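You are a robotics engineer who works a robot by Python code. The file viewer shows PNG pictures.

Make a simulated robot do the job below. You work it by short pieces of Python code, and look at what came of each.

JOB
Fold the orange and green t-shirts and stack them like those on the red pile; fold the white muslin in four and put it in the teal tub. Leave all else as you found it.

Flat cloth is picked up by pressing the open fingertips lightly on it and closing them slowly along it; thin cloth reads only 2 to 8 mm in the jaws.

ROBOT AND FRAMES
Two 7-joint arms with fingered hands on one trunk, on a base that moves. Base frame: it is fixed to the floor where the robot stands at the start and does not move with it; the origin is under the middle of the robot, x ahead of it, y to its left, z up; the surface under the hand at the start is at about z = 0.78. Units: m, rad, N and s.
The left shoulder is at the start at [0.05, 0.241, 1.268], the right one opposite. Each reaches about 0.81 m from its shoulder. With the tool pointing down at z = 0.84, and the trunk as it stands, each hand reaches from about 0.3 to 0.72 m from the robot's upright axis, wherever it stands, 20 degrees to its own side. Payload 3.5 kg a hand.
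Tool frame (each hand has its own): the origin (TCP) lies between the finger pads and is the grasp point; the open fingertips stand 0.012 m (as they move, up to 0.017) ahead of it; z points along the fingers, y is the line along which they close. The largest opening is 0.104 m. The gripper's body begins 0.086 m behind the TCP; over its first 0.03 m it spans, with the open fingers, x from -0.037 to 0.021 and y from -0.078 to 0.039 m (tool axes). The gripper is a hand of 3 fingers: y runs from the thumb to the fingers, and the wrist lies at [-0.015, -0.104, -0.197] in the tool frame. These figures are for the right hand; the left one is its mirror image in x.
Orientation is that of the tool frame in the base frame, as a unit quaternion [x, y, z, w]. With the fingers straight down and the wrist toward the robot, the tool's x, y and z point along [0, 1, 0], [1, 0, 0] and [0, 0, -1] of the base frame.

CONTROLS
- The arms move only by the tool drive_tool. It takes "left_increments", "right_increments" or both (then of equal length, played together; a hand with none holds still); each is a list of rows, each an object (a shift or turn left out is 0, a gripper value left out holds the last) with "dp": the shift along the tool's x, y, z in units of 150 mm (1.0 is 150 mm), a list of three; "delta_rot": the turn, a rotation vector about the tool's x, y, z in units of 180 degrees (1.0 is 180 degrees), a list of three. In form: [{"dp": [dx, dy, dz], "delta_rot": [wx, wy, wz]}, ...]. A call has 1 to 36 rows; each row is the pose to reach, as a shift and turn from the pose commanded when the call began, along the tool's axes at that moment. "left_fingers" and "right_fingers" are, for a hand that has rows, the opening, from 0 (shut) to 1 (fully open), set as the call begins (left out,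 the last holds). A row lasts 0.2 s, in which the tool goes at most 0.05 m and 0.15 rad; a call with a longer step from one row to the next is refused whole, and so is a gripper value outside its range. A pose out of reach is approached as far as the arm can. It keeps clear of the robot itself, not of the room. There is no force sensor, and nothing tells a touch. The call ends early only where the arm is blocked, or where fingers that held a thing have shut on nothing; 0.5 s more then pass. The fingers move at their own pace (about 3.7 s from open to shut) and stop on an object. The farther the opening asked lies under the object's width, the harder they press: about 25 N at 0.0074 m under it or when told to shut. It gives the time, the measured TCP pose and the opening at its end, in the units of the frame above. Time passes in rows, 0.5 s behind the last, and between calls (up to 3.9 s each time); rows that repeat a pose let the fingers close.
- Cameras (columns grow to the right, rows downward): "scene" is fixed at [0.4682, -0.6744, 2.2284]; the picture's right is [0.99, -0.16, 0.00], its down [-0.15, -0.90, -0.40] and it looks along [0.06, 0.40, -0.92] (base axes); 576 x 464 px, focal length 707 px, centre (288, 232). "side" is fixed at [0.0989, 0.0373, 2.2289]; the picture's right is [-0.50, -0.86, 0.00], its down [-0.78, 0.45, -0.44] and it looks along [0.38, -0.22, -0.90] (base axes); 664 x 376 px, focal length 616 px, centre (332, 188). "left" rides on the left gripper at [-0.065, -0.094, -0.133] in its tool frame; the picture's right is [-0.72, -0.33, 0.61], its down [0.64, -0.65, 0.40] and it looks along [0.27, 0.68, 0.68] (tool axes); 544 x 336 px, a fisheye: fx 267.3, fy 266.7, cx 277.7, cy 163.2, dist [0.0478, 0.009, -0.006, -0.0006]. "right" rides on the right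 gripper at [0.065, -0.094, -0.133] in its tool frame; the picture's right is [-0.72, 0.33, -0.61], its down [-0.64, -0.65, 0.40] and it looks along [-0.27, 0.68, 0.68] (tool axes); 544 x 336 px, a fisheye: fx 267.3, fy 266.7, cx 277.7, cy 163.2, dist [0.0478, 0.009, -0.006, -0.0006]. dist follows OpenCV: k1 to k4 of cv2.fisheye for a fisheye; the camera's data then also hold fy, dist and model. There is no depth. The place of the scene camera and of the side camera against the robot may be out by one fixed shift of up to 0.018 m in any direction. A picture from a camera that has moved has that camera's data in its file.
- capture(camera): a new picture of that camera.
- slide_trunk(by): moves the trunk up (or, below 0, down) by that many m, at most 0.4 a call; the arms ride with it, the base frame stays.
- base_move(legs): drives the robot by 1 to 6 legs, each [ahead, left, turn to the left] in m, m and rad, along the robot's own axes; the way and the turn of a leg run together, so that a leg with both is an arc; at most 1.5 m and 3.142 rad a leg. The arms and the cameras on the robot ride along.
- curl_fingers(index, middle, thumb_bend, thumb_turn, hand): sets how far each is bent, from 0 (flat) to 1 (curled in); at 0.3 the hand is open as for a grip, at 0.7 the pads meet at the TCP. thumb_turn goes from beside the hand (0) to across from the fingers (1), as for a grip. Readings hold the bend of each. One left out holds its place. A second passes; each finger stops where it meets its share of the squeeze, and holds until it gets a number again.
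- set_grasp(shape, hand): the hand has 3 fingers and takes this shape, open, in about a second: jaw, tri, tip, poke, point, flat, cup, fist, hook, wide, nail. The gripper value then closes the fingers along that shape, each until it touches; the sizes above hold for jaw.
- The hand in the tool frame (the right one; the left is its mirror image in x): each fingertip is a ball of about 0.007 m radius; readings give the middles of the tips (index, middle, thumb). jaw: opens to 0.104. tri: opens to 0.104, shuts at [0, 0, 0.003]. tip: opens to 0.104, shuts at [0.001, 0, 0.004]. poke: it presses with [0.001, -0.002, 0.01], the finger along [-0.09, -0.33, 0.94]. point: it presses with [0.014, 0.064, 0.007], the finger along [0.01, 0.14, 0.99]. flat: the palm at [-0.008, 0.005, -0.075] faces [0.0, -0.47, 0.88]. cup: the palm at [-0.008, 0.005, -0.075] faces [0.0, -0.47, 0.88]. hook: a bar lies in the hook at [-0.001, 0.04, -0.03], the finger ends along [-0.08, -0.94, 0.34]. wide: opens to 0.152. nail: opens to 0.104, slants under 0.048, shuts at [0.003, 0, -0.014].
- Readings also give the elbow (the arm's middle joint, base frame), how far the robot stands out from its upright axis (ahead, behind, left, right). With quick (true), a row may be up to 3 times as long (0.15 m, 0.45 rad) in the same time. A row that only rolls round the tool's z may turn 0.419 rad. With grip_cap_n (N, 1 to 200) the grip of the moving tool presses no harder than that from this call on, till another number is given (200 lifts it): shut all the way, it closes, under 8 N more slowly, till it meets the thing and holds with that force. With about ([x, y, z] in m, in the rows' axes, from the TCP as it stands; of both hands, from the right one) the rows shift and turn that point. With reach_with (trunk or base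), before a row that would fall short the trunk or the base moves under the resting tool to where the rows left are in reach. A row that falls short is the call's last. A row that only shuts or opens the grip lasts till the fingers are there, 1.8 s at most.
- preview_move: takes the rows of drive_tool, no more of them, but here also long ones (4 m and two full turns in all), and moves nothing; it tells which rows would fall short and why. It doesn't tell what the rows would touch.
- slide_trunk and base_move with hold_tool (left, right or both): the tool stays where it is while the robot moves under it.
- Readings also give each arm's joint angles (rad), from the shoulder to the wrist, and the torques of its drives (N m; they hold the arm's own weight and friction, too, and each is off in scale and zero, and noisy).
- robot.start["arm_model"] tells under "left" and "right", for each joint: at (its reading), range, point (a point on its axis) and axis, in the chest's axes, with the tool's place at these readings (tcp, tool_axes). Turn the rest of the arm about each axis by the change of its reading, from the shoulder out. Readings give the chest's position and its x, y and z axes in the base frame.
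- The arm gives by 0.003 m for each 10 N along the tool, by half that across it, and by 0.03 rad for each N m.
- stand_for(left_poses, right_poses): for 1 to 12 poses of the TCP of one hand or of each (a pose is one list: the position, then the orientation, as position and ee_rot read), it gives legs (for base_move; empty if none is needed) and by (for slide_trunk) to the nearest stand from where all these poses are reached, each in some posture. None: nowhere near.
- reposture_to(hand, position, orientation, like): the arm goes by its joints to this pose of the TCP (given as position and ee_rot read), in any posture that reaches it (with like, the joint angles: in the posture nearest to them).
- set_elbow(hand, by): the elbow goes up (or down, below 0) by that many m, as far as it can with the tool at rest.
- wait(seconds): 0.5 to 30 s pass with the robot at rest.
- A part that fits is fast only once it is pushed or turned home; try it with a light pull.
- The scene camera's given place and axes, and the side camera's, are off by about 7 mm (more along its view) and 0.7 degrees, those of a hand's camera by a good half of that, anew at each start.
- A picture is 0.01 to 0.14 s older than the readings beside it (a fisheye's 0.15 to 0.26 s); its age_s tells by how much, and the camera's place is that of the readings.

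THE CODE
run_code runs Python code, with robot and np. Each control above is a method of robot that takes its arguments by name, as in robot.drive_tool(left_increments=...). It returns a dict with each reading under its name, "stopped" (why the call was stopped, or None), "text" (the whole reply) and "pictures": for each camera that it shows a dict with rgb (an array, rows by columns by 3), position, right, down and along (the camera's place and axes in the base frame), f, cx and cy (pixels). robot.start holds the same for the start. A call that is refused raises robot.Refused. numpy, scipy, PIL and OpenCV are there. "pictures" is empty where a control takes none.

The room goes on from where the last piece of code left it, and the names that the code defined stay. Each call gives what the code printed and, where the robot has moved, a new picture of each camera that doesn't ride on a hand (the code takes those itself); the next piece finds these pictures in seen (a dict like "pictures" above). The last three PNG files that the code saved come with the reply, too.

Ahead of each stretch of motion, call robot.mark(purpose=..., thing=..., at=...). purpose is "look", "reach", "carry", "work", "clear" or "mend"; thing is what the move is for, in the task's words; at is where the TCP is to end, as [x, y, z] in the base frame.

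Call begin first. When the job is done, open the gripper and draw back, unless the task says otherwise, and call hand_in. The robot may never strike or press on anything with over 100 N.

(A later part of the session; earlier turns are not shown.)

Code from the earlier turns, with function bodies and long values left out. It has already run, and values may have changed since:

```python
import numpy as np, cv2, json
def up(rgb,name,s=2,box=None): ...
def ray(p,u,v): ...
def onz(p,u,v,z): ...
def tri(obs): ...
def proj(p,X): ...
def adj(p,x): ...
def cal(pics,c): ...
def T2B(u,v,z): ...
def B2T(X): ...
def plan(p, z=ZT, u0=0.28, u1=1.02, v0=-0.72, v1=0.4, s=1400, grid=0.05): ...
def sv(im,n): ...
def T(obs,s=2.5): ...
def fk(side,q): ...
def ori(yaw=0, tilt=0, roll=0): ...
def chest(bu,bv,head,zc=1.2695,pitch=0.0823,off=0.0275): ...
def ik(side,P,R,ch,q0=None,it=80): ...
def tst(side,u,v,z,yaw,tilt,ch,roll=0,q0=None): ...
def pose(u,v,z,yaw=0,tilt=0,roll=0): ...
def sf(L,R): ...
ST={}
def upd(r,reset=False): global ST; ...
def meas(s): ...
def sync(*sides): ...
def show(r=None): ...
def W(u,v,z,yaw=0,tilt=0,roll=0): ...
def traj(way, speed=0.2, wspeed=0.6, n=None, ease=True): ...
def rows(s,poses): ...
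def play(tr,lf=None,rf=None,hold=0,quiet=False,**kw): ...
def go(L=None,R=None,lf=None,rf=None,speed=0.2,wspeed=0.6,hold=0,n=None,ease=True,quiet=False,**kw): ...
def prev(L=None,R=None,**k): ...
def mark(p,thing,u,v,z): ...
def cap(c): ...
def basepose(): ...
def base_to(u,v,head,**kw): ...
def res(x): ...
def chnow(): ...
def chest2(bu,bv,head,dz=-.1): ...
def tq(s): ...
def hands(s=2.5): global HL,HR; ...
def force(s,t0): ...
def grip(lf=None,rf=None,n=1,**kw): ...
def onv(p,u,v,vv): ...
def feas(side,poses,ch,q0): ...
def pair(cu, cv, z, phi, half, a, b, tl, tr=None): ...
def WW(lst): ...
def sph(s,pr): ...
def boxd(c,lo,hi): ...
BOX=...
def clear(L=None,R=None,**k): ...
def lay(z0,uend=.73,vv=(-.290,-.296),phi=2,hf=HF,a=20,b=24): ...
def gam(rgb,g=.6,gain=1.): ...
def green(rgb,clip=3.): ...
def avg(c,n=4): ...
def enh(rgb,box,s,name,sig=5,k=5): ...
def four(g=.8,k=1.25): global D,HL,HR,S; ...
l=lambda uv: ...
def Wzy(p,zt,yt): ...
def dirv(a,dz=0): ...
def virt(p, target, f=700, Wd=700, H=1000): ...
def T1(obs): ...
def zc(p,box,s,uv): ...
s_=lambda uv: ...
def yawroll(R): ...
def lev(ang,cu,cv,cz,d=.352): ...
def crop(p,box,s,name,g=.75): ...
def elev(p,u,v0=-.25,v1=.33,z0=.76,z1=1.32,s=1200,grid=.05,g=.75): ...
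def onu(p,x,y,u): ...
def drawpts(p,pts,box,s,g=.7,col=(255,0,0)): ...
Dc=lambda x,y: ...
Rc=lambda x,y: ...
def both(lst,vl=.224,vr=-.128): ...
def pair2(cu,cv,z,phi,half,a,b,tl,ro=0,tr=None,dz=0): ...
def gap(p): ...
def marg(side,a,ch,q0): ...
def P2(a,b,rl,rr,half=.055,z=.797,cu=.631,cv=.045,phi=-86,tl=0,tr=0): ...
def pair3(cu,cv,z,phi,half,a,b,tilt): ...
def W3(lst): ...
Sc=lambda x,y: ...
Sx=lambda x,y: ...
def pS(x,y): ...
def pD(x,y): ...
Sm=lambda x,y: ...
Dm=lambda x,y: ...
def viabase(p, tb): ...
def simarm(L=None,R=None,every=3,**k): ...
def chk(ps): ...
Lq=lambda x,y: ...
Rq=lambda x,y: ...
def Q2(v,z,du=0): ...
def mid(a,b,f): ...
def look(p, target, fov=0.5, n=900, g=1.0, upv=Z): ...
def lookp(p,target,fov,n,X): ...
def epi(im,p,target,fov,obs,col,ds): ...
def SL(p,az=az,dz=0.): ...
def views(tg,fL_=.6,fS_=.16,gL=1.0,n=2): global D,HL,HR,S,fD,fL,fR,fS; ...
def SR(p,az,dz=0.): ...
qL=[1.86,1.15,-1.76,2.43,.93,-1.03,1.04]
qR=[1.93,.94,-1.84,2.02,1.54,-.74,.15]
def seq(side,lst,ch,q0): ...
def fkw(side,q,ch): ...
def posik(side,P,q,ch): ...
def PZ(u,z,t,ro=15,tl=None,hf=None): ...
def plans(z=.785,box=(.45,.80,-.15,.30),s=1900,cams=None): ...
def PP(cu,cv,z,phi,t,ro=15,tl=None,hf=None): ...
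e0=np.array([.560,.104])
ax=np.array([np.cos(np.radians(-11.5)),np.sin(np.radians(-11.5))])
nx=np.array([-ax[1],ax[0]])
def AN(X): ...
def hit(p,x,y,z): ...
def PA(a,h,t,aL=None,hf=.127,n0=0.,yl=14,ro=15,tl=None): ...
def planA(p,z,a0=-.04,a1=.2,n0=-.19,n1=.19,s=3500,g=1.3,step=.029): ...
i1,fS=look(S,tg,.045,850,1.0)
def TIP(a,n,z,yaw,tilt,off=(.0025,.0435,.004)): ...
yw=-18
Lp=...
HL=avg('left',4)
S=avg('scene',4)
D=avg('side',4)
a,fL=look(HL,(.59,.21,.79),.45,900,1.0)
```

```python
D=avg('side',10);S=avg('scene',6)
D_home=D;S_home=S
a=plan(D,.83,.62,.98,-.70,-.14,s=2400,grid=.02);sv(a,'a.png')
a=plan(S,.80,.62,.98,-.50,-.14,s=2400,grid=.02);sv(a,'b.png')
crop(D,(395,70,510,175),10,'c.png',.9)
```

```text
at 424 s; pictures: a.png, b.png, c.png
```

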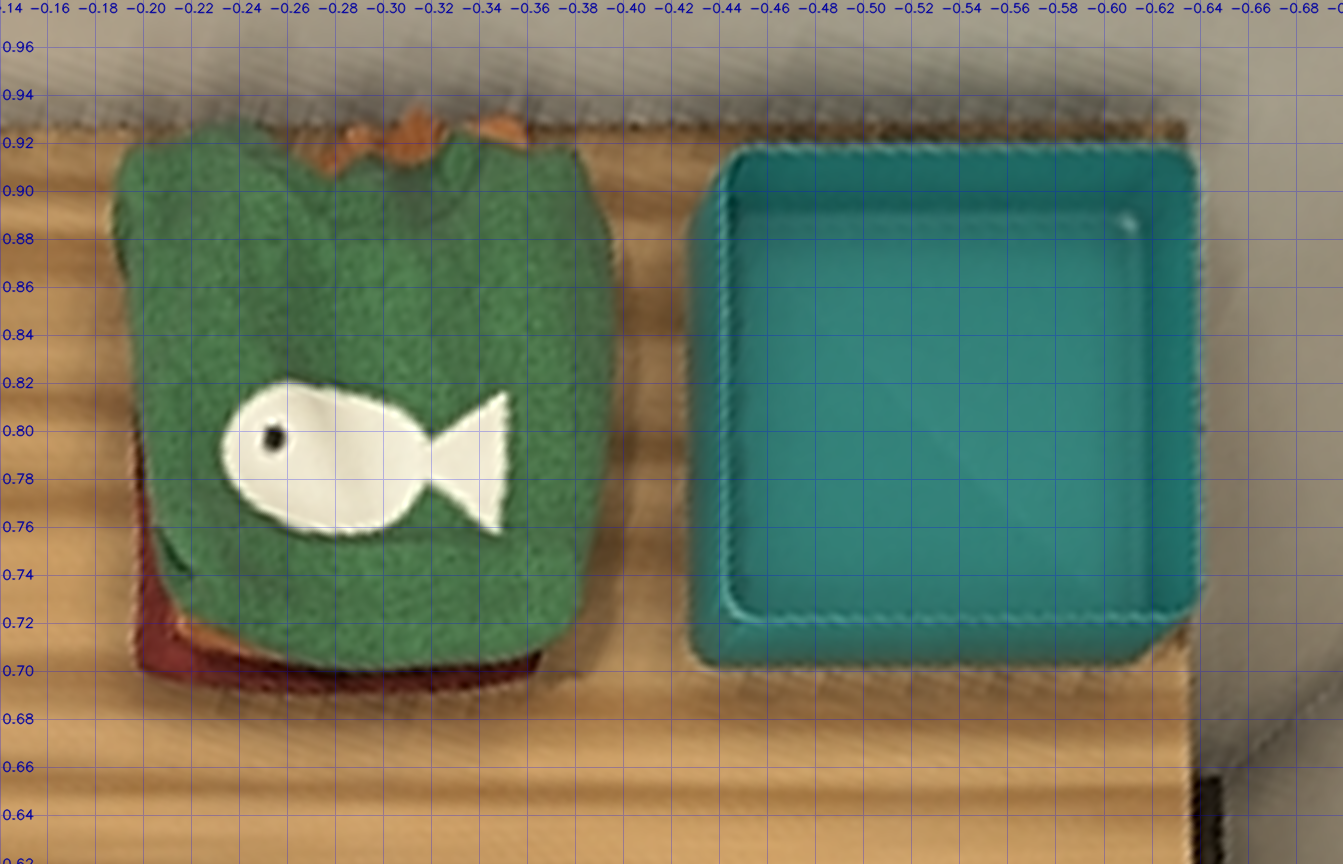

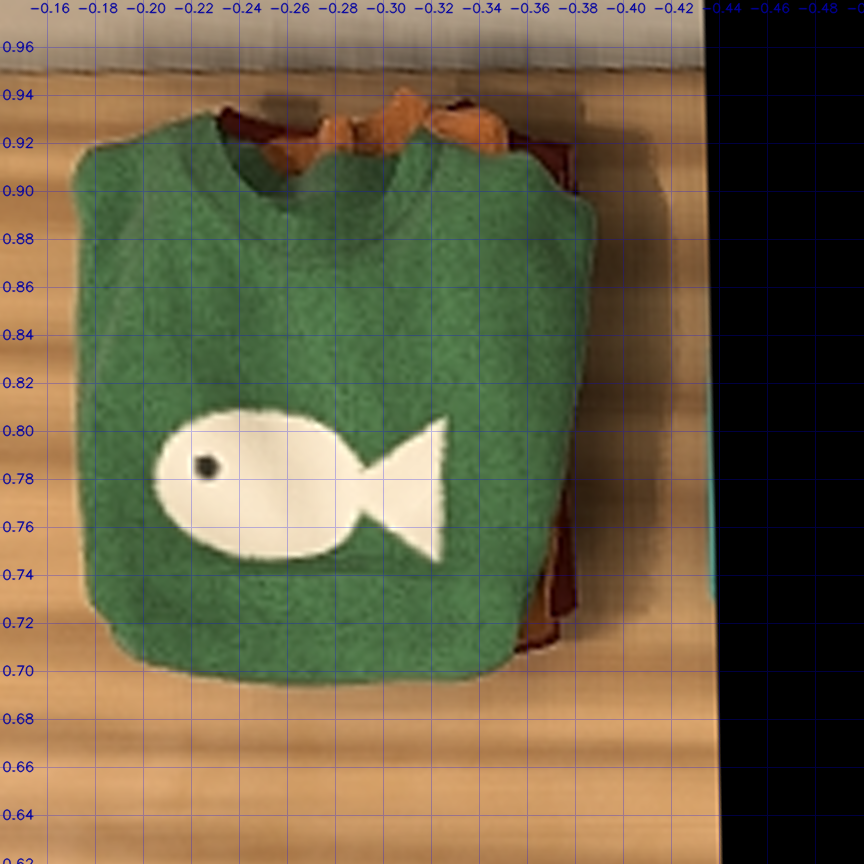

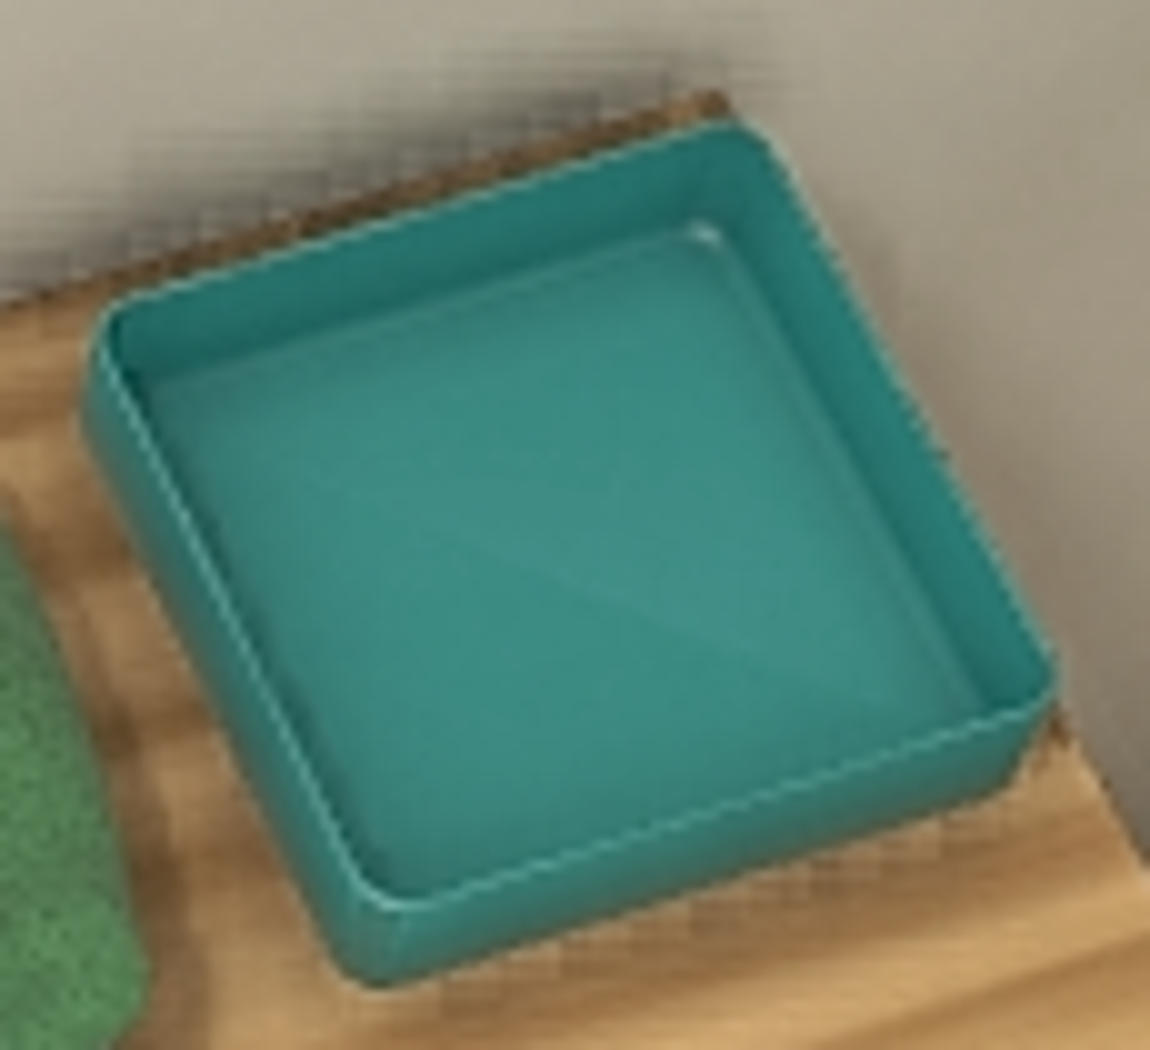

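```python
for dz in(0,-.05):
 for (bu,bv,hd) in [(.155,-.02,-10)]:
  ch=chest2(bu,bv,hd,dz)
  ut,vt=.575,-.225
  print('base',bu,bv,hd,'dz',dz)
  for tl in(8,):
    for o in seq('right',[(.722,-.535,.88,0,tl),(.722,-.535,.815,0,tl),(.6,-.535,.815,0,tl),(.485,-.50,.815,0,tl),(.477,-.38,.815,0,tl),(ut-.098,vt+.005,.815,0,tl),(ut-.098,vt+.005,.88,0,tl)],ch,qR):print(' tubR',tl,o)
  def QQ(u,v,z,ph,t=0,h=.047):
      d=np.array([np.cos(np.radians(ph)),np.sin(np.radians(ph))])*h
      return (u-d[0],v-d[1],z,ph-88,t),(u+d[0],v+d[1],z,ph+88,-t)
  P=[QQ(.605,-.028,.791,-9),QQ(.61,.03,.93,-6),QQ(.60,-.03,1.09,-3),QQ(ut,vt-.07,1.10,0),QQ(ut,vt-.07,1.04,0),QQ(ut,vt+.06,.92,0),QQ(ut,vt-.05,.805,0,20)]
  for o in seq('left',[p[0] for p in P],ch,qL):print(' L',o)
  for o in seq('right',[p[1] for p in P],ch,qR):print(' R',o)
```

```text
base 0.155 -0.02 -10 dz 0
 tubR 8 OK  m0.76 q2 0.76 q4 0.80 e(0.34 -0.49 1.18)
 tubR 8 OK  m0.21 q2 0.42 q4 0.24 e(0.38 -0.42 1.12)
 tubR 8 OK  m1.24 q2 0.93 q4 1.27 e(0.21 -0.51 1.10)
 tubR 8 OK  m0.77 q2 1.16 q4 1.74 e(0.11 -0.53 1.13)
 tubR 8 OK  m0.48 q2 0.85 q4 2.03 e(0.09 -0.48 1.06)
 tubR 8 OK  m0.38 q2 0.42 q4 2.13 e(0.10 -0.37 0.99)
 tubR 8 OK  m0.17 q2 0.44 q4 2.34 e(0.11 -0.37 0.99)
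 L OK  m0.02 q2 0.29 q4 1.52 e(0.54 0.23 1.22)
 L OK  m0.02 q2 0.60 q4 1.94 e(0.52 0.32 1.33)
 L OK  m0.11 q2 0.47 q4 2.04 e(0.48 0.29 1.44)
 L OK  m0.06 q2 -0.34 q4 1.30 e(0.45 0.05 1.42)
 L OK  m0.02 q2 -0.38 q4 1.30 e(0.46 0.04 1.38)
 L OK  m0.06 q2 -0.11 q4 1.70 e(0.52 0.11 1.34)
 L OK  m0.33 q2 -0.07 q4 1.02 e(0.49 0.12 1.11)
 R OK  m0.29 q2 -0.11 q4 0.54 e(0.42 -0.25 1.11)
 R OK  m0.32 q2 -0.09 q4 0.89 e(0.45 -0.26 1.18)
 R OK  m0.55 q2 0.14 q4 1.21 e(0.45 -0.33 1.25)
 R OK  m0.53 q2 0.71 q4 1.32 e(0.37 -0.48 1.25)
 R OK  m0.60 q2 0.71 q4 1.32 e(0.37 -0.48 1.22)
 R OK  m0.85 q2 0.45 q4 1.30 e(0.40 -0.41 1.15)
 R OK  m0.80 q2 0.40 q4 1.01 e(0.39 -0.40 1.13)
base 0.155 -0.02 -10 dz -0.05
 tubR 8 OK  m0.81 q2 0.91 q4 1.08 e(0.33 -0.52 1.17)
 tubR 8 OK  m0.84 q2 0.80 q4 0.87 e(0.34 -0.50 1.12)
 tubR 8 OK  m0.95 q2 1.22 q4 1.50 e(0.23 -0.56 1.15)
 tubR 8 OK  m0.58 q2 1.51 q4 1.93 e(0.15 -0.57 1.18)
 tubR 8 OK  m0.28 q2 1.35 q4 2.23 e(0.17 -0.56 1.14)
 tubR 8 OK  m0.18 q2 0.85 q4 2.33 e(0.23 -0.49 1.02)
 tubR 8 0.010 m0.02 q2 0.81 q4 2.49 e(0.22 -0.48 1.01)
 L OK  m0.32 q2 0.53 q4 1.73 e(0.55 0.29 1.17)
 L OK  m0.45 q2 0.90 q4 2.07 e(0.50 0.39 1.22)
 L OK  m0.44 q2 0.76 q4 2.07 e(0.52 0.35 1.28)
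 L OK  m0.27 q2 -0.13 q4 1.33 e(0.53 0.09 1.29)
 L OK  m0.28 q2 -0.13 q4 1.37 e(0.54 0.09 1.24)
 L OK  m0.69 q2 0.29 q4 1.83 e(0.56 0.21 1.18)
 L OK  m0.45 q2 0.05 q4 1.30 e(0.51 0.15 1.07)
 R OK  m0.47 q2 0.07 q4 0.97 e(0.45 -0.31 1.09)
 R OK  m0.39 q2 -0.01 q4 1.09 e(0.47 -0.29 1.16)
 R OK  m0.56 q2 0.16 q4 1.27 e(0.47 -0.34 1.23)
 R OK  m0.46 q2 0.74 q4 1.38 e(0.38 -0.49 1.22)
 R OK  m0.55 q2 0.76 q4 1.42 e(0.37 -0.49 1.19)
 R OK  m0.86 q2 0.52 q4 1.47 e(0.41 -0.44 1.12)
 R OK  m0.84 q2 0.52 q4 1.27 e(0.40 -0.43 1.10)
at 424 s; pictures: none, as the robot has not moved
```

```python
TB=(.132,-.02,-10)
def pre(a,dz=.1):
    bu,bv,hd=basepose();d=np.array(a[:2])-TB[:2];t=np.radians(hd-TB[2]);c,s=np.cos(t),np.sin(t)
    return (bu+c*d[0]-s*d[1],bv+s*d[0]+c*d[1],a[2]+dz,a[3]+hd-TB[2])+tuple(a[4:])
Rt=pre((.68,-.49,.915,0,0));Lt=pre((.545,.075,.90,-70,0));print(basepose(),np.round(Rt,3),np.round(Lt,3))
r0=PA(.027,.024,27,n0=-.001)[1]
Rp=[W(r0[0]-.012,r0[1]+.002,.835,-3,18),W(.58,-.09,.93,3,10),W(.68,-.25,1.0,8,4),W(*Rt)]
Lp=[W(.48,.25,.87,-24,-6),W(.50,.23,.93,-38,-4),W(.515,.20,.98,-52,-2),W(*Lt)]
mark('clear','white muslin',*Rt[:3])
go(None,[W(*r0)],rf=.26,n=5,ease=False,quiet=True)
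clear(Lp,Rp);simarm(Lp,Rp,every=4);prev(Lp,Rp)
HR=avg('right',3);a,fR=look(HR,(.56,-.02,.79),.45,900,1.0);sv(a,'b.png')
```

```text
(np.float64(0.1343834983981448), np.float64(0.0167154227668882), np.float64(0.09405546715826492)) [ 0.756 -0.35   1.015 10.094  0.   ] [  0.524   0.183   1.    -59.906   0.   ]
14 {'l bench': (0.053, 0)}
left 0.0 [ 1.12  1.21 -1.59  2.3   0.69 -0.87  0.76] elb [0.3  0.53 1.2 ] wr [0.43 0.3  1.12]
left 0.0 [ 1.13  1.18 -1.4   2.29  1.   -0.91  0.4 ] elb [0.31 0.53 1.2 ] wr [0.45 0.29 1.16]
left 0.0 [ 1.15  1.12 -1.29  2.25  1.21 -0.94  0.14] elb [0.33 0.52 1.2 ] wr [0.48 0.28 1.19]
left 0.0 [ 1.14  1.09 -1.25  2.22  1.28 -0.95  0.05] elb [0.33 0.51 1.2 ] wr [0.49 0.28 1.2 ]
right 0.0 [ 0.77  0.54 -1.36  2.1  -0.06 -1.52  1.37] elb [ 0.36 -0.35  1.06] wr [ 0.42 -0.08  1.07]
right 0.0 [ 0.97  0.89 -1.13  2.09  0.51 -1.26  1.05] elb [ 0.35 -0.44  1.15] wr [ 0.51 -0.21  1.16]
right 0.0 [ 1.16  0.97 -1.08  1.58  1.03 -1.03  0.45] elb [ 0.36 -0.46  1.19] wr [ 0.61 -0.34  1.2 ]
right 0.0 [ 1.24  0.88 -1.06  1.26  1.18 -1.02  0.15] elb [ 0.38 -0.44  1.2 ] wr [ 0.66 -0.38  1.21]
14 rows: every row is in reach
left fingertips at the last pose, as now bent (base frame): [[0.558, 0.042, 0.997], [0.574, 0.048, 0.997], [0.533, 0.127, 0.998]]
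right fingertips at the last pose, as now bent (base frame): [[0.701, -0.475, 1.012], [0.701, -0.492, 1.011], [0.659, -0.481, 1.012]]
at 426 s; pictures: scene, side, b.png
```

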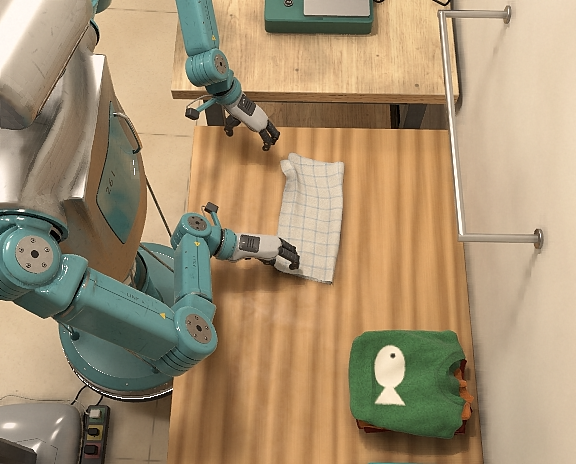

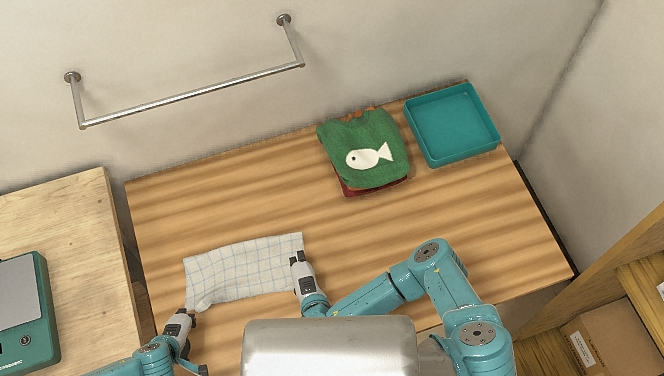

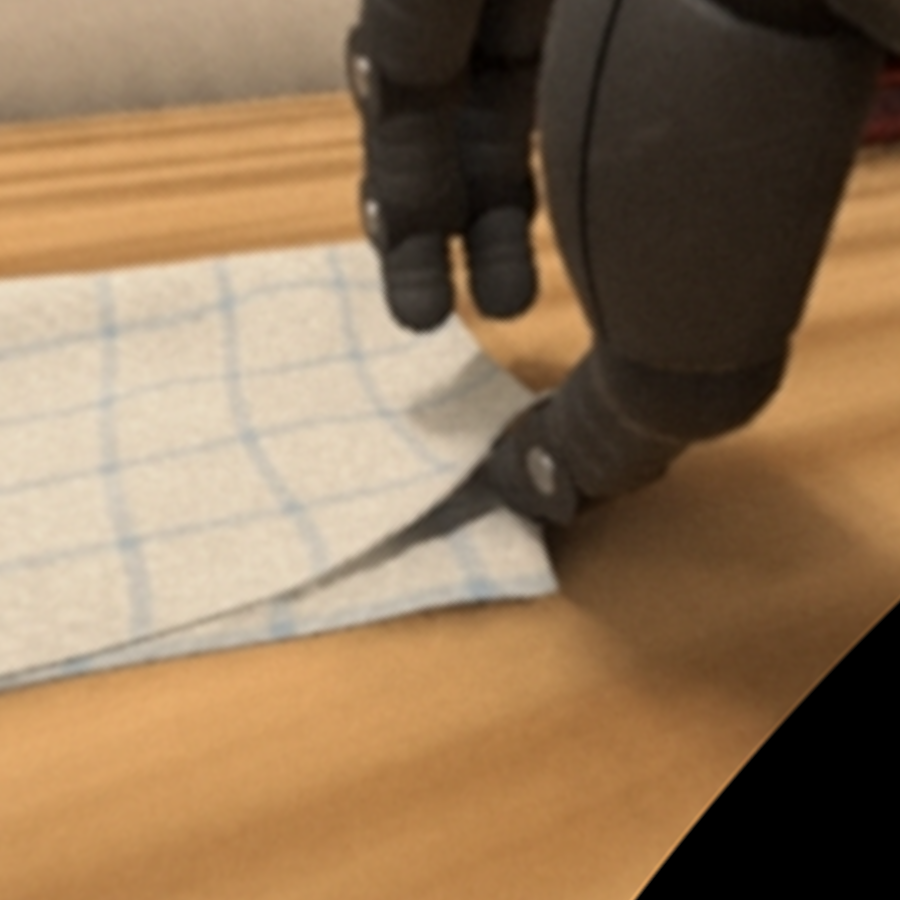

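```python
Rp=[W(r0[0]-.032,r0[1]+.004,.811,-4,24),W(r0[0]-.036,r0[1]-.004,.85,-2,16),W(.575,-.10,.94,3,10),W(.68,-.25,1.0,8,4),W(*Rt)]
Lp=[W(.478,.254,.855,-20,-6),W(.482,.25,.875,-25,-6),W(.50,.23,.93,-38,-4),W(.515,.20,.98,-52,-2),W(*Lt)]
go(Lp,Rp,lf=.32,rf=.3,speed=[.07,.1,.2,.2,.2],wspeed=.6)
S=avg('scene',4);D=avg('side',4)
sv(np.vstack([planA(S,.79,a0=-.07,a1=.17),planA(D,.79,a0=-.07,a1=.17)]),'a.png')
```

```text
t 430.1 stopped None
  left T [0.5247 0.182  1.0014] d [ 0.4 -0.6  1.4] drot [ 0.002  0.    -0.005] open 0.0331 elb [0.35 0.51 1.29] q [ 1.88  1.05 -2.1   2.22  1.33 -0.6   0.2 ]
  right T [ 0.7555 -0.3512  1.0147] d [-0.8 -1.2 -0.3] drot [-0.     0.     0.007] open 0.032 elb [ 0.39 -0.45  1.25] q [ 1.58  0.93 -1.64  1.27  1.43 -0.8   0.23]
at 430 s; pictures: scene, side, a.png
```

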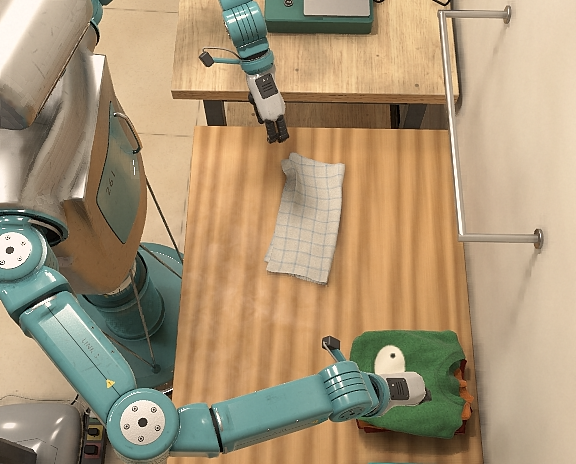

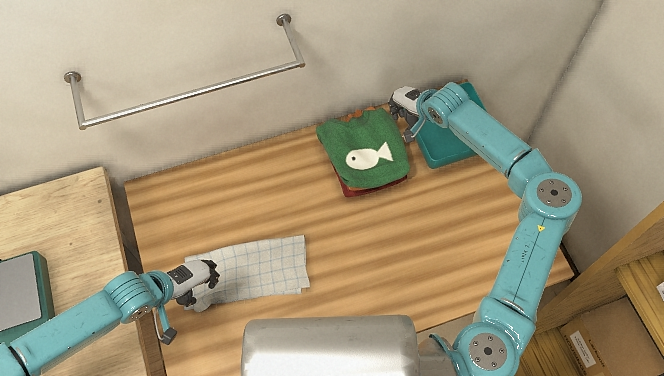

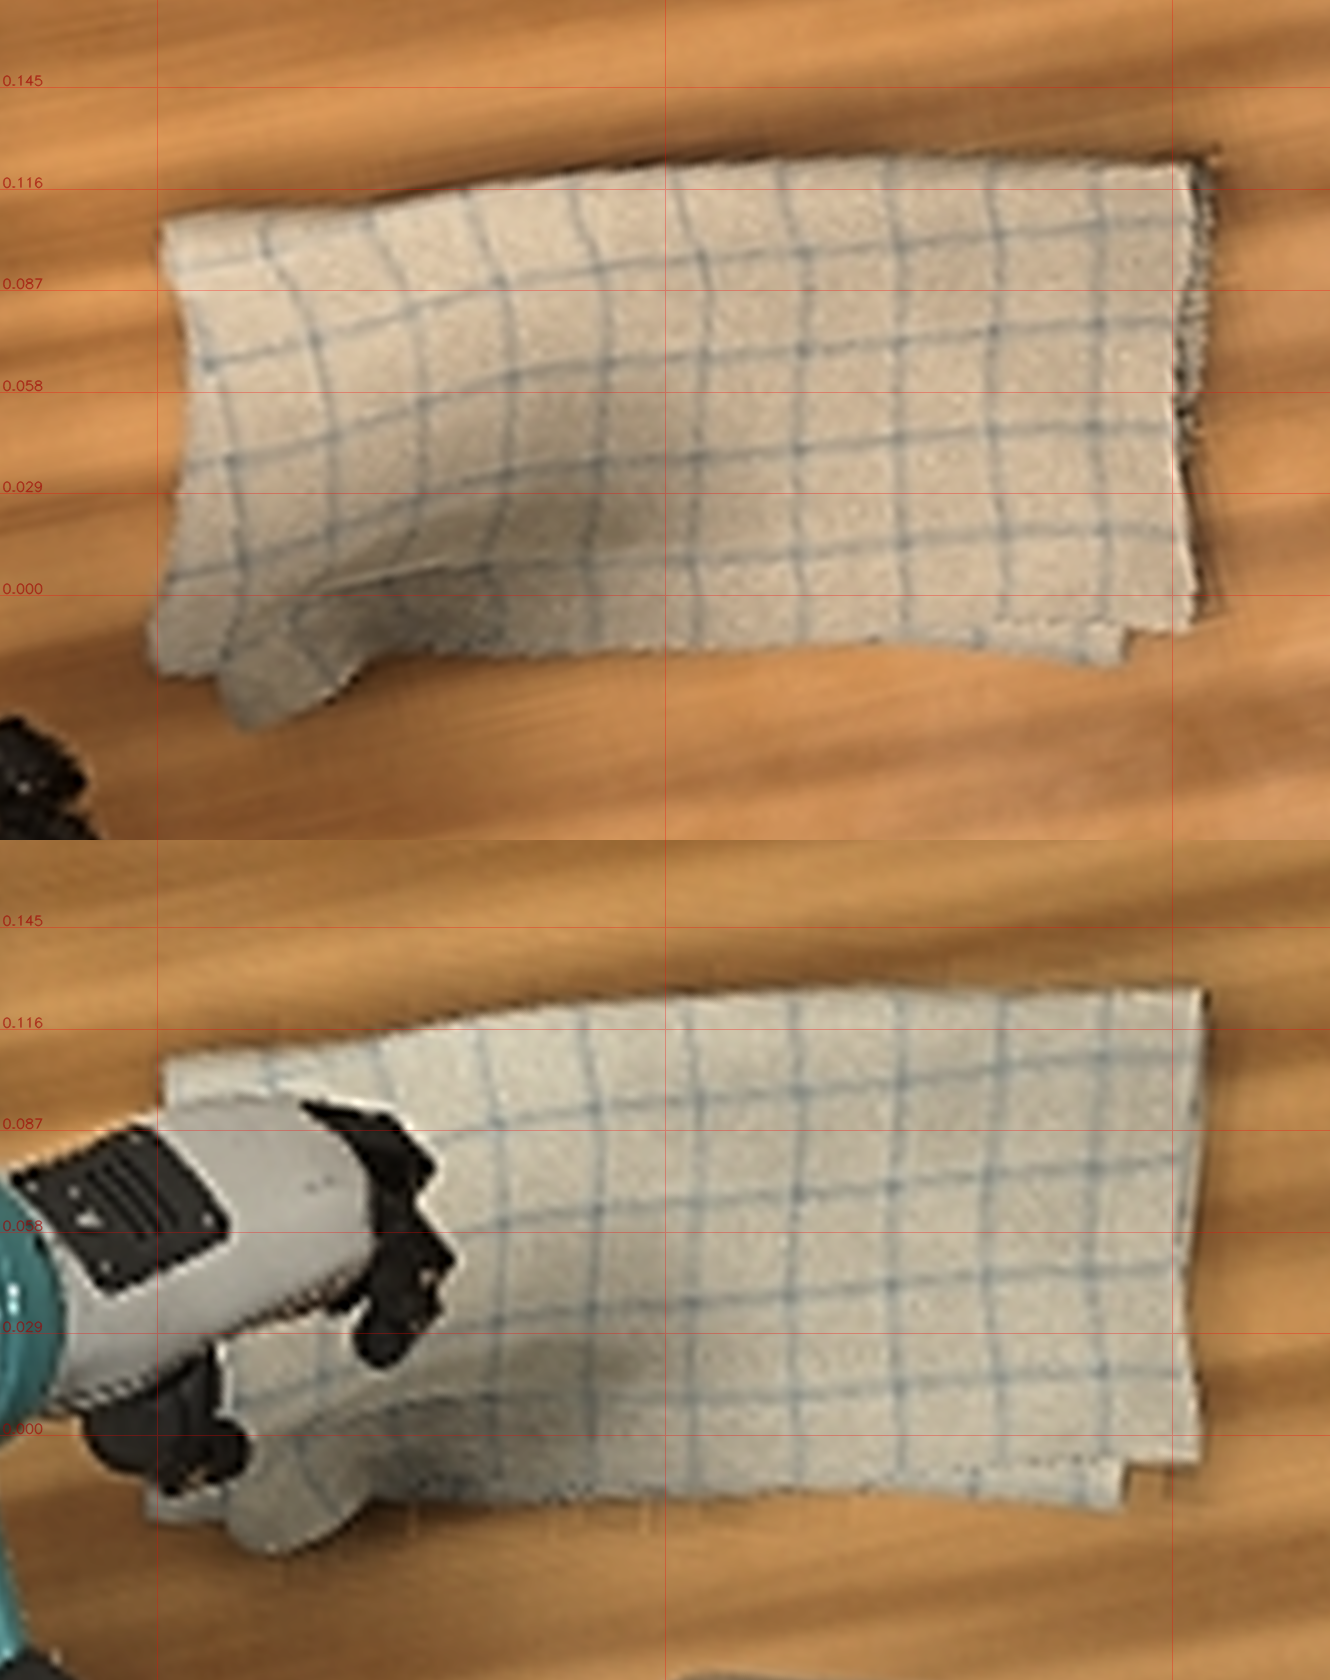

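```python
mark('reach','teal tub',.722,-.535,.815)
base_to(*TB);sync('left','right')
r=upd(robot.slide_trunk(by=-0.10));sync('left','right');show()
four(.9,1)
b,fR=look(HR,(.76,-.54,.81),.6,1000,.9);sv(b,'c.png')
```

```text
base [  0.134  -0.019 -10.448] None
t 433.3 stopped None
  left T [0.5442 0.0737 0.9018] d [0. 0. 0.] drot [0. 0. 0.] open 0.0335 elb [0.43 0.44 1.1 ] q [ 1.25  1.15 -1.3   2.33  1.23 -0.94  0.14]
  right T [ 0.6769 -0.4926  0.916 ] d [0. 0. 0.] drot [0. 0. 0.] open 0.032 elb [ 0.3  -0.53  1.08] q [ 1.17  0.94 -0.87  1.43  1.1  -1.1   0.2 ]
at 433 s; pictures: scene, side, a.png, b.png, c.png
```

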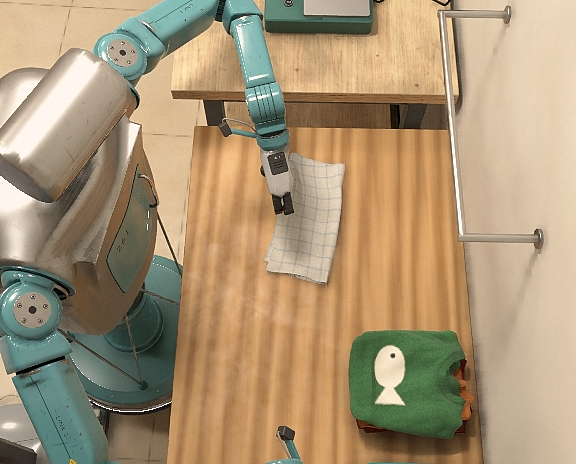

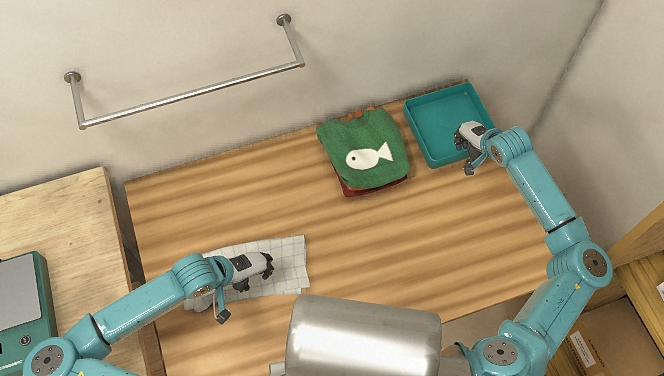

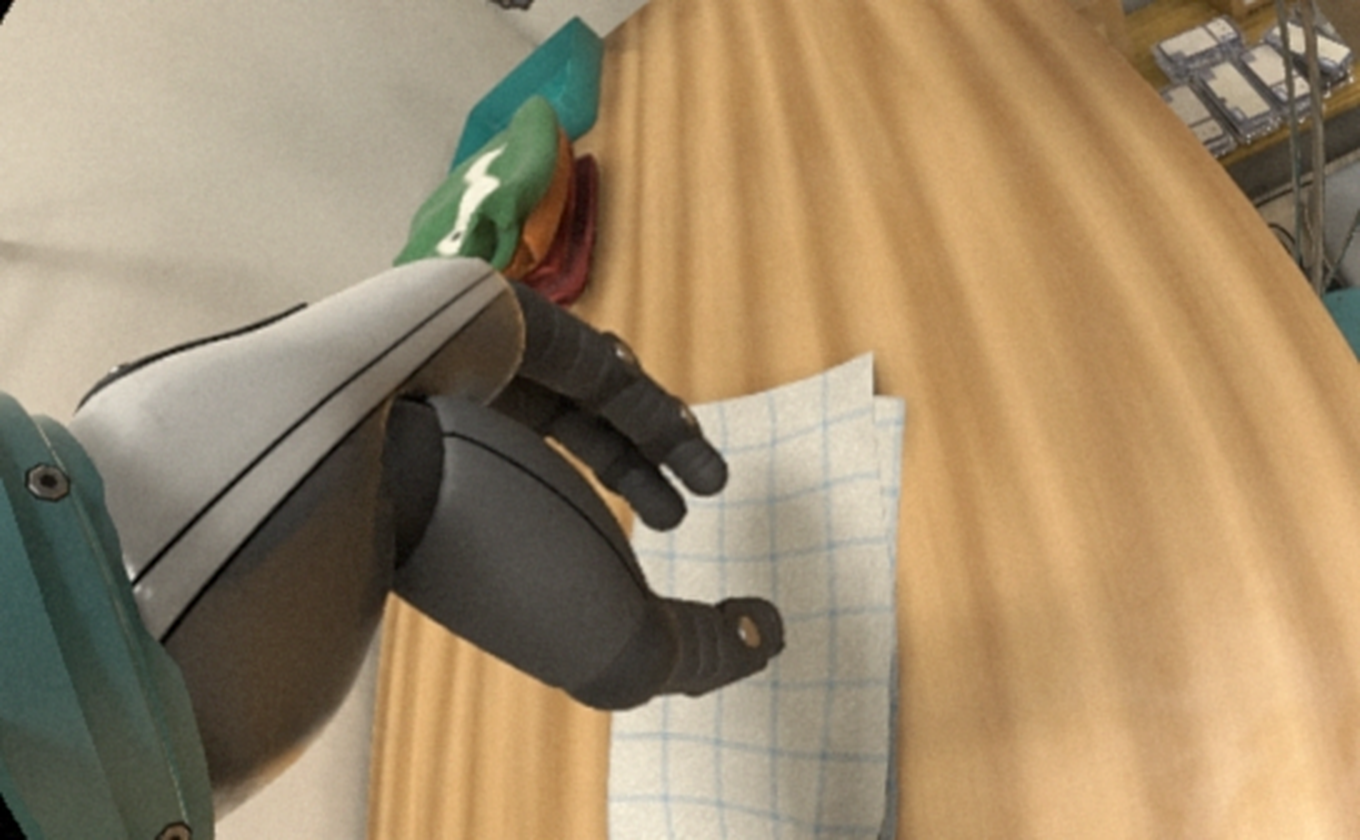

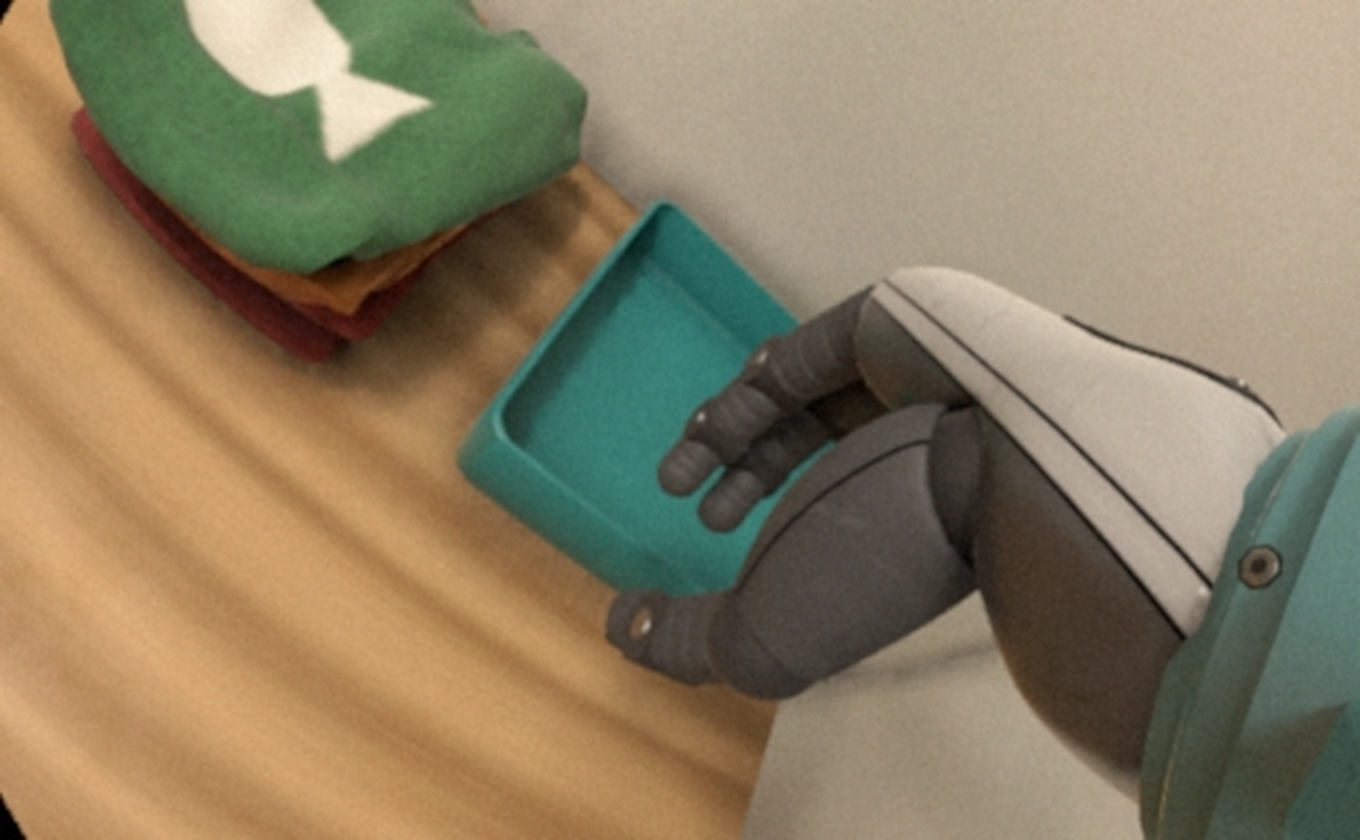

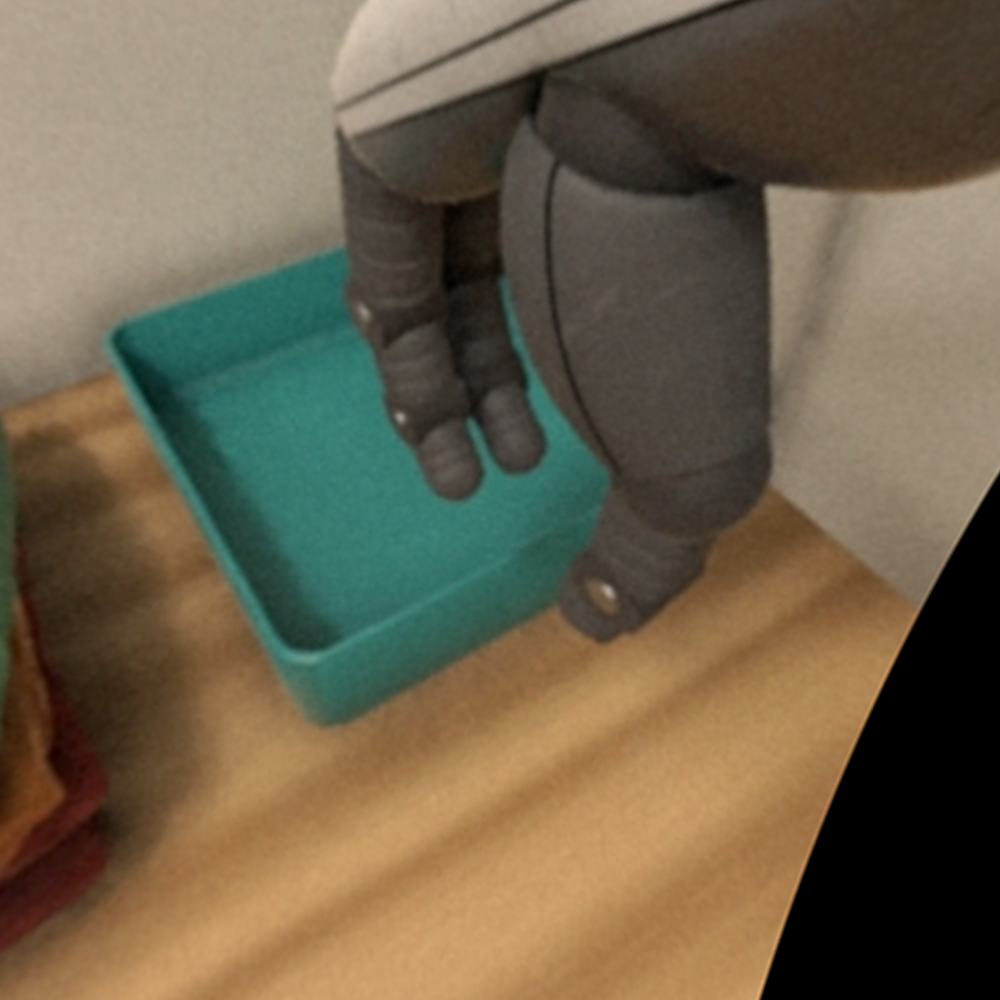

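```python
print('near-left rim',T1([fR(305,661),(D_home,395+37.6-.5,70+89.9-.5)]),'far-left rim',T1([fR(113,333),(D_home,395+11.0-.5,70+31.3-.5)]))
for xy in[(350,720),(450,668),(555,608)]: print('foot',hit(*fR(*xy),.783).round(3))
for z in(.825,.83,.835):print(z,[hit(*fR(*xy),z).round(3).tolist() for xy in[(335,650),(450,585),(590,512)]])
sv(plan(HR,.83,.66,.96,-.68,-.38,s=3000,grid=.02),'a.png')
```

```text
near-left rim (array([ 0.729 , -0.4464,  0.8224]), array([0.0015, 0.0015])) far-left rim (array([ 0.9124, -0.444 ,  0.8346]), array([0.0022, 0.0022]))
foot [ 0.722 -0.453  0.783]
foot [ 0.721 -0.493  0.783]
foot [ 0.721 -0.54   0.783]
0.825 [[0.724, -0.455, 0.825], [0.726, -0.498, 0.825], [0.726, -0.557, 0.825]]
0.83 [[0.721, -0.454, 0.83], [0.723, -0.496, 0.83], [0.723, -0.554, 0.83]]
0.835 [[0.718, -0.454, 0.835], [0.72, -0.495, 0.835], [0.72, -0.551, 0.835]]
at 433 s; pictures: a.png
```

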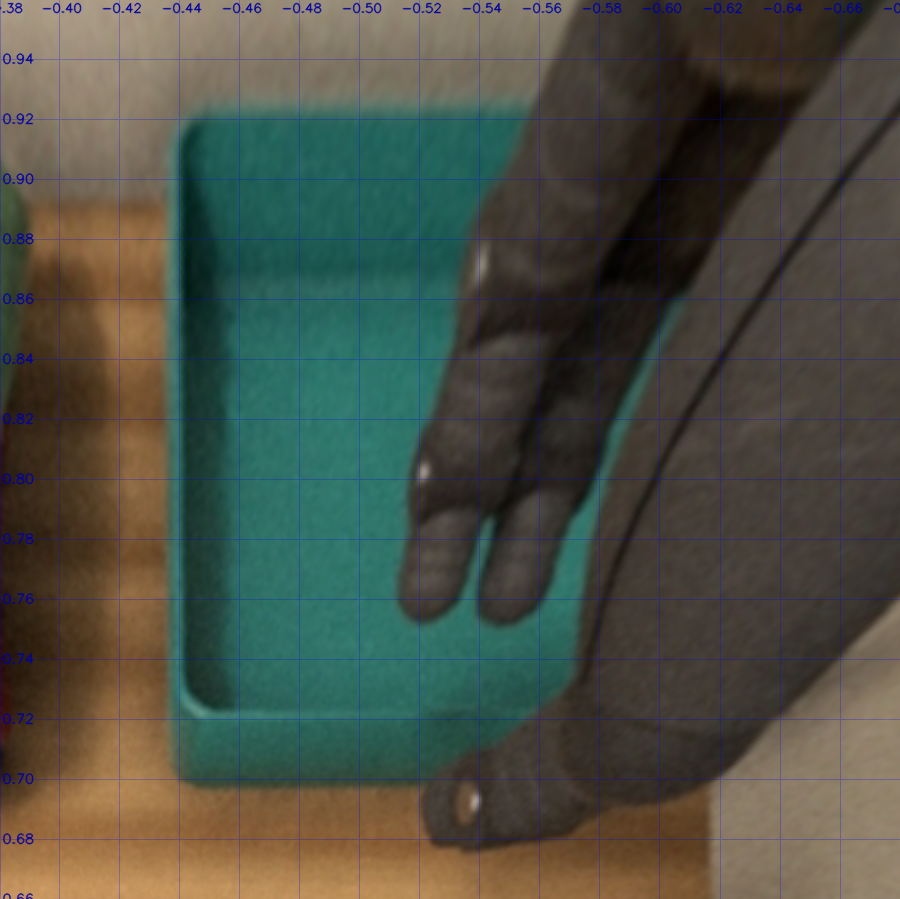

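```python
BOX['stack']=((.69,-.395,.78),(.93,-.185,.88))
ZG=.809
app=[W(.715,-.53,.872,0,0),W(.7225,-.537,.84,0,0),W(.7225,-.537,ZG,0,0)]
drag=[W(.69,-.536,ZG+.002,0,0),W(.53,-.53,ZG+.002,0,0),W(.49,-.508,ZG+.002,0,0),W(.476,-.45,ZG+.002,0,0),W(.476,-.225,ZG+.002,0,0)]
simarm(None,app+drag,every=2);clear(None,app+drag);prev(None,app+drag+[W(.48,-.225,.85,0,0)])
```

```text
right 0.0 [ 1.21  0.81 -0.89  1.08  1.16 -1.   -0.05] elb [ 0.33 -0.5   1.07] wr [ 0.61 -0.54  1.08]
right 0.0 [ 1.16  0.67 -0.88  0.78  1.2  -0.84 -0.26] elb [ 0.35 -0.47  1.05] wr [ 0.62 -0.55  1.01]
right 0.0 [ 0.93  0.98 -0.85  1.32  1.16 -0.83  0.02] elb [ 0.26 -0.53  1.05] wr [ 0.54 -0.55  1.01]
right 0.0 [ 0.7   1.25 -0.82  1.65  1.15 -0.71  0.2 ] elb [ 0.19 -0.56  1.08] wr [ 0.46 -0.55  1.01]
right 0.0 [ 0.49  1.51 -0.84  1.94  0.98 -0.52  0.52] elb [ 0.14 -0.57  1.13] wr [ 0.39 -0.53  1.01]
right 0.0 [ 0.45  1.47 -0.84  2.18  0.62 -0.69  0.9 ] elb [ 0.14 -0.57  1.12] wr [ 0.37 -0.45  1.01]
right 0.0 [ 0.46  1.27 -0.85  2.33  0.46 -1.    1.  ] elb [ 0.16 -0.55  1.07] wr [ 0.37 -0.38  1.01]
right 0.0 [ 0.51  1.   -0.93  2.41  0.31 -1.31  1.03] elb [ 0.2  -0.52  1.  ] wr [ 0.37 -0.3   1.01]
right 0.0001 [ 0.57  0.78 -1.04  2.41  0.19 -1.51  1.06] elb [ 0.23 -0.48  0.96] wr [ 0.37 -0.24  1.01]
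18 {}
20 rows: every row is in reach
right fingertips at the last pose, as now bent (base frame): [[0.456, -0.305, 0.844], [0.452, -0.322, 0.844], [0.41, -0.303, 0.845]]
at 433 s; pictures: scene, side
```

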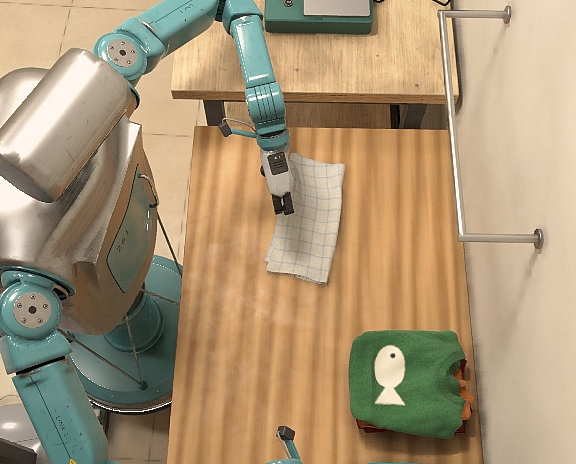

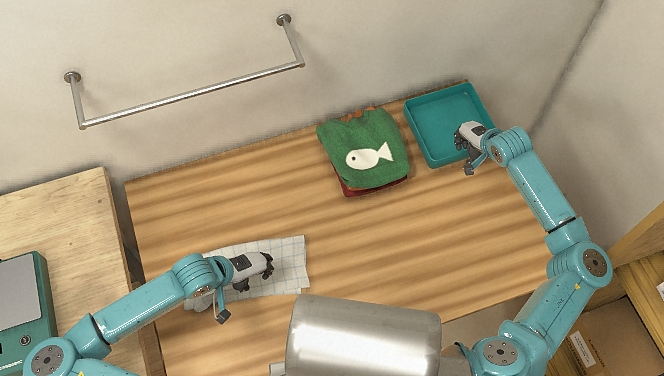

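```python
mark('reach','teal tub',.7225,-.537,ZG)
go(None,app,rf=.26,speed=[.14,.1,.07],quiet=True)
grip(rf=0,grip_cap_n=20);print(ST['right_fingertips']);tq0=np.array([v for k,v in ST.items() if k.startswith('right') and 'torque' in k][0])
D0=avg('side',3);HR0=avg('right',3)
mark('carry','teal tub',.476,-.225,ZG)
go(None,[W(.7155,-.537,ZG+.001,0,0)],n=3,ease=False)
print(ST['right_fingertips'],np.round(np.array([v for k,v in ST.items() if k.startswith('right') and 'torque' in k][0])-tq0,2))
D=avg('side',3);HR=avg('right',3)
sv(np.hstack([plan(D0,.83,.66,.96,-.68,-.38,s=2500,grid=.02),plan(D,.83,.66,.96,-.68,-.38,s=2500,grid=.02)]),'a.png');up(HR['rgb'],'b.png',2.5)
```

```text
t 437.7 stopped None
  left T [0.5454 0.0735 0.9011] d [ 1.2 -0.2 -0.7] drot [ 0.    -0.002  0.   ] open 0.0335 elb [0.43 0.44 1.1 ] q [ 1.25  1.15 -1.3   2.33  1.23 -0.94  0.14]
  right T [ 0.7239 -0.5357  0.8084] d [ 1.4  1.3 -0.6] drot [-0.003 -0.003 -0.002] open 0.0018 elb [ 0.35 -0.47  1.05] q [ 1.16  0.66 -0.86  0.79  1.18 -0.84 -0.26]
[[0.0063, 0.0046, 0.0037], [-0.0114, 0.0056, 0.0028], [0.0, -0.0099, 0.0024]]
t 438.6 stopped None
  left T [0.5453 0.0735 0.9012] d [ 1.1 -0.2 -0.6] drot [ 0.    -0.002  0.   ] open 0.0335 elb [0.43 0.44 1.1 ] q [ 1.25  1.15 -1.3   2.33  1.23 -0.94  0.14]
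  right T [ 0.7169 -0.5358  0.8095] d [ 1.4  1.2 -0.5] drot [-0.005 -0.004 -0.002] open 0.0004 elb [ 0.34 -0.48  1.04] q [ 1.13  0.7  -0.86  0.86  1.18 -0.85 -0.22]
[[0.0063, 0.0046, 0.0037], [-0.0121, 0.0043, 0.0026], [0.0001, -0.0081, 0.0023]] [-0.44  0.7   0.34  0.26  0.13 -0.14 -0.03]
at 439 s; pictures: scene, side, a.png, b.png
```

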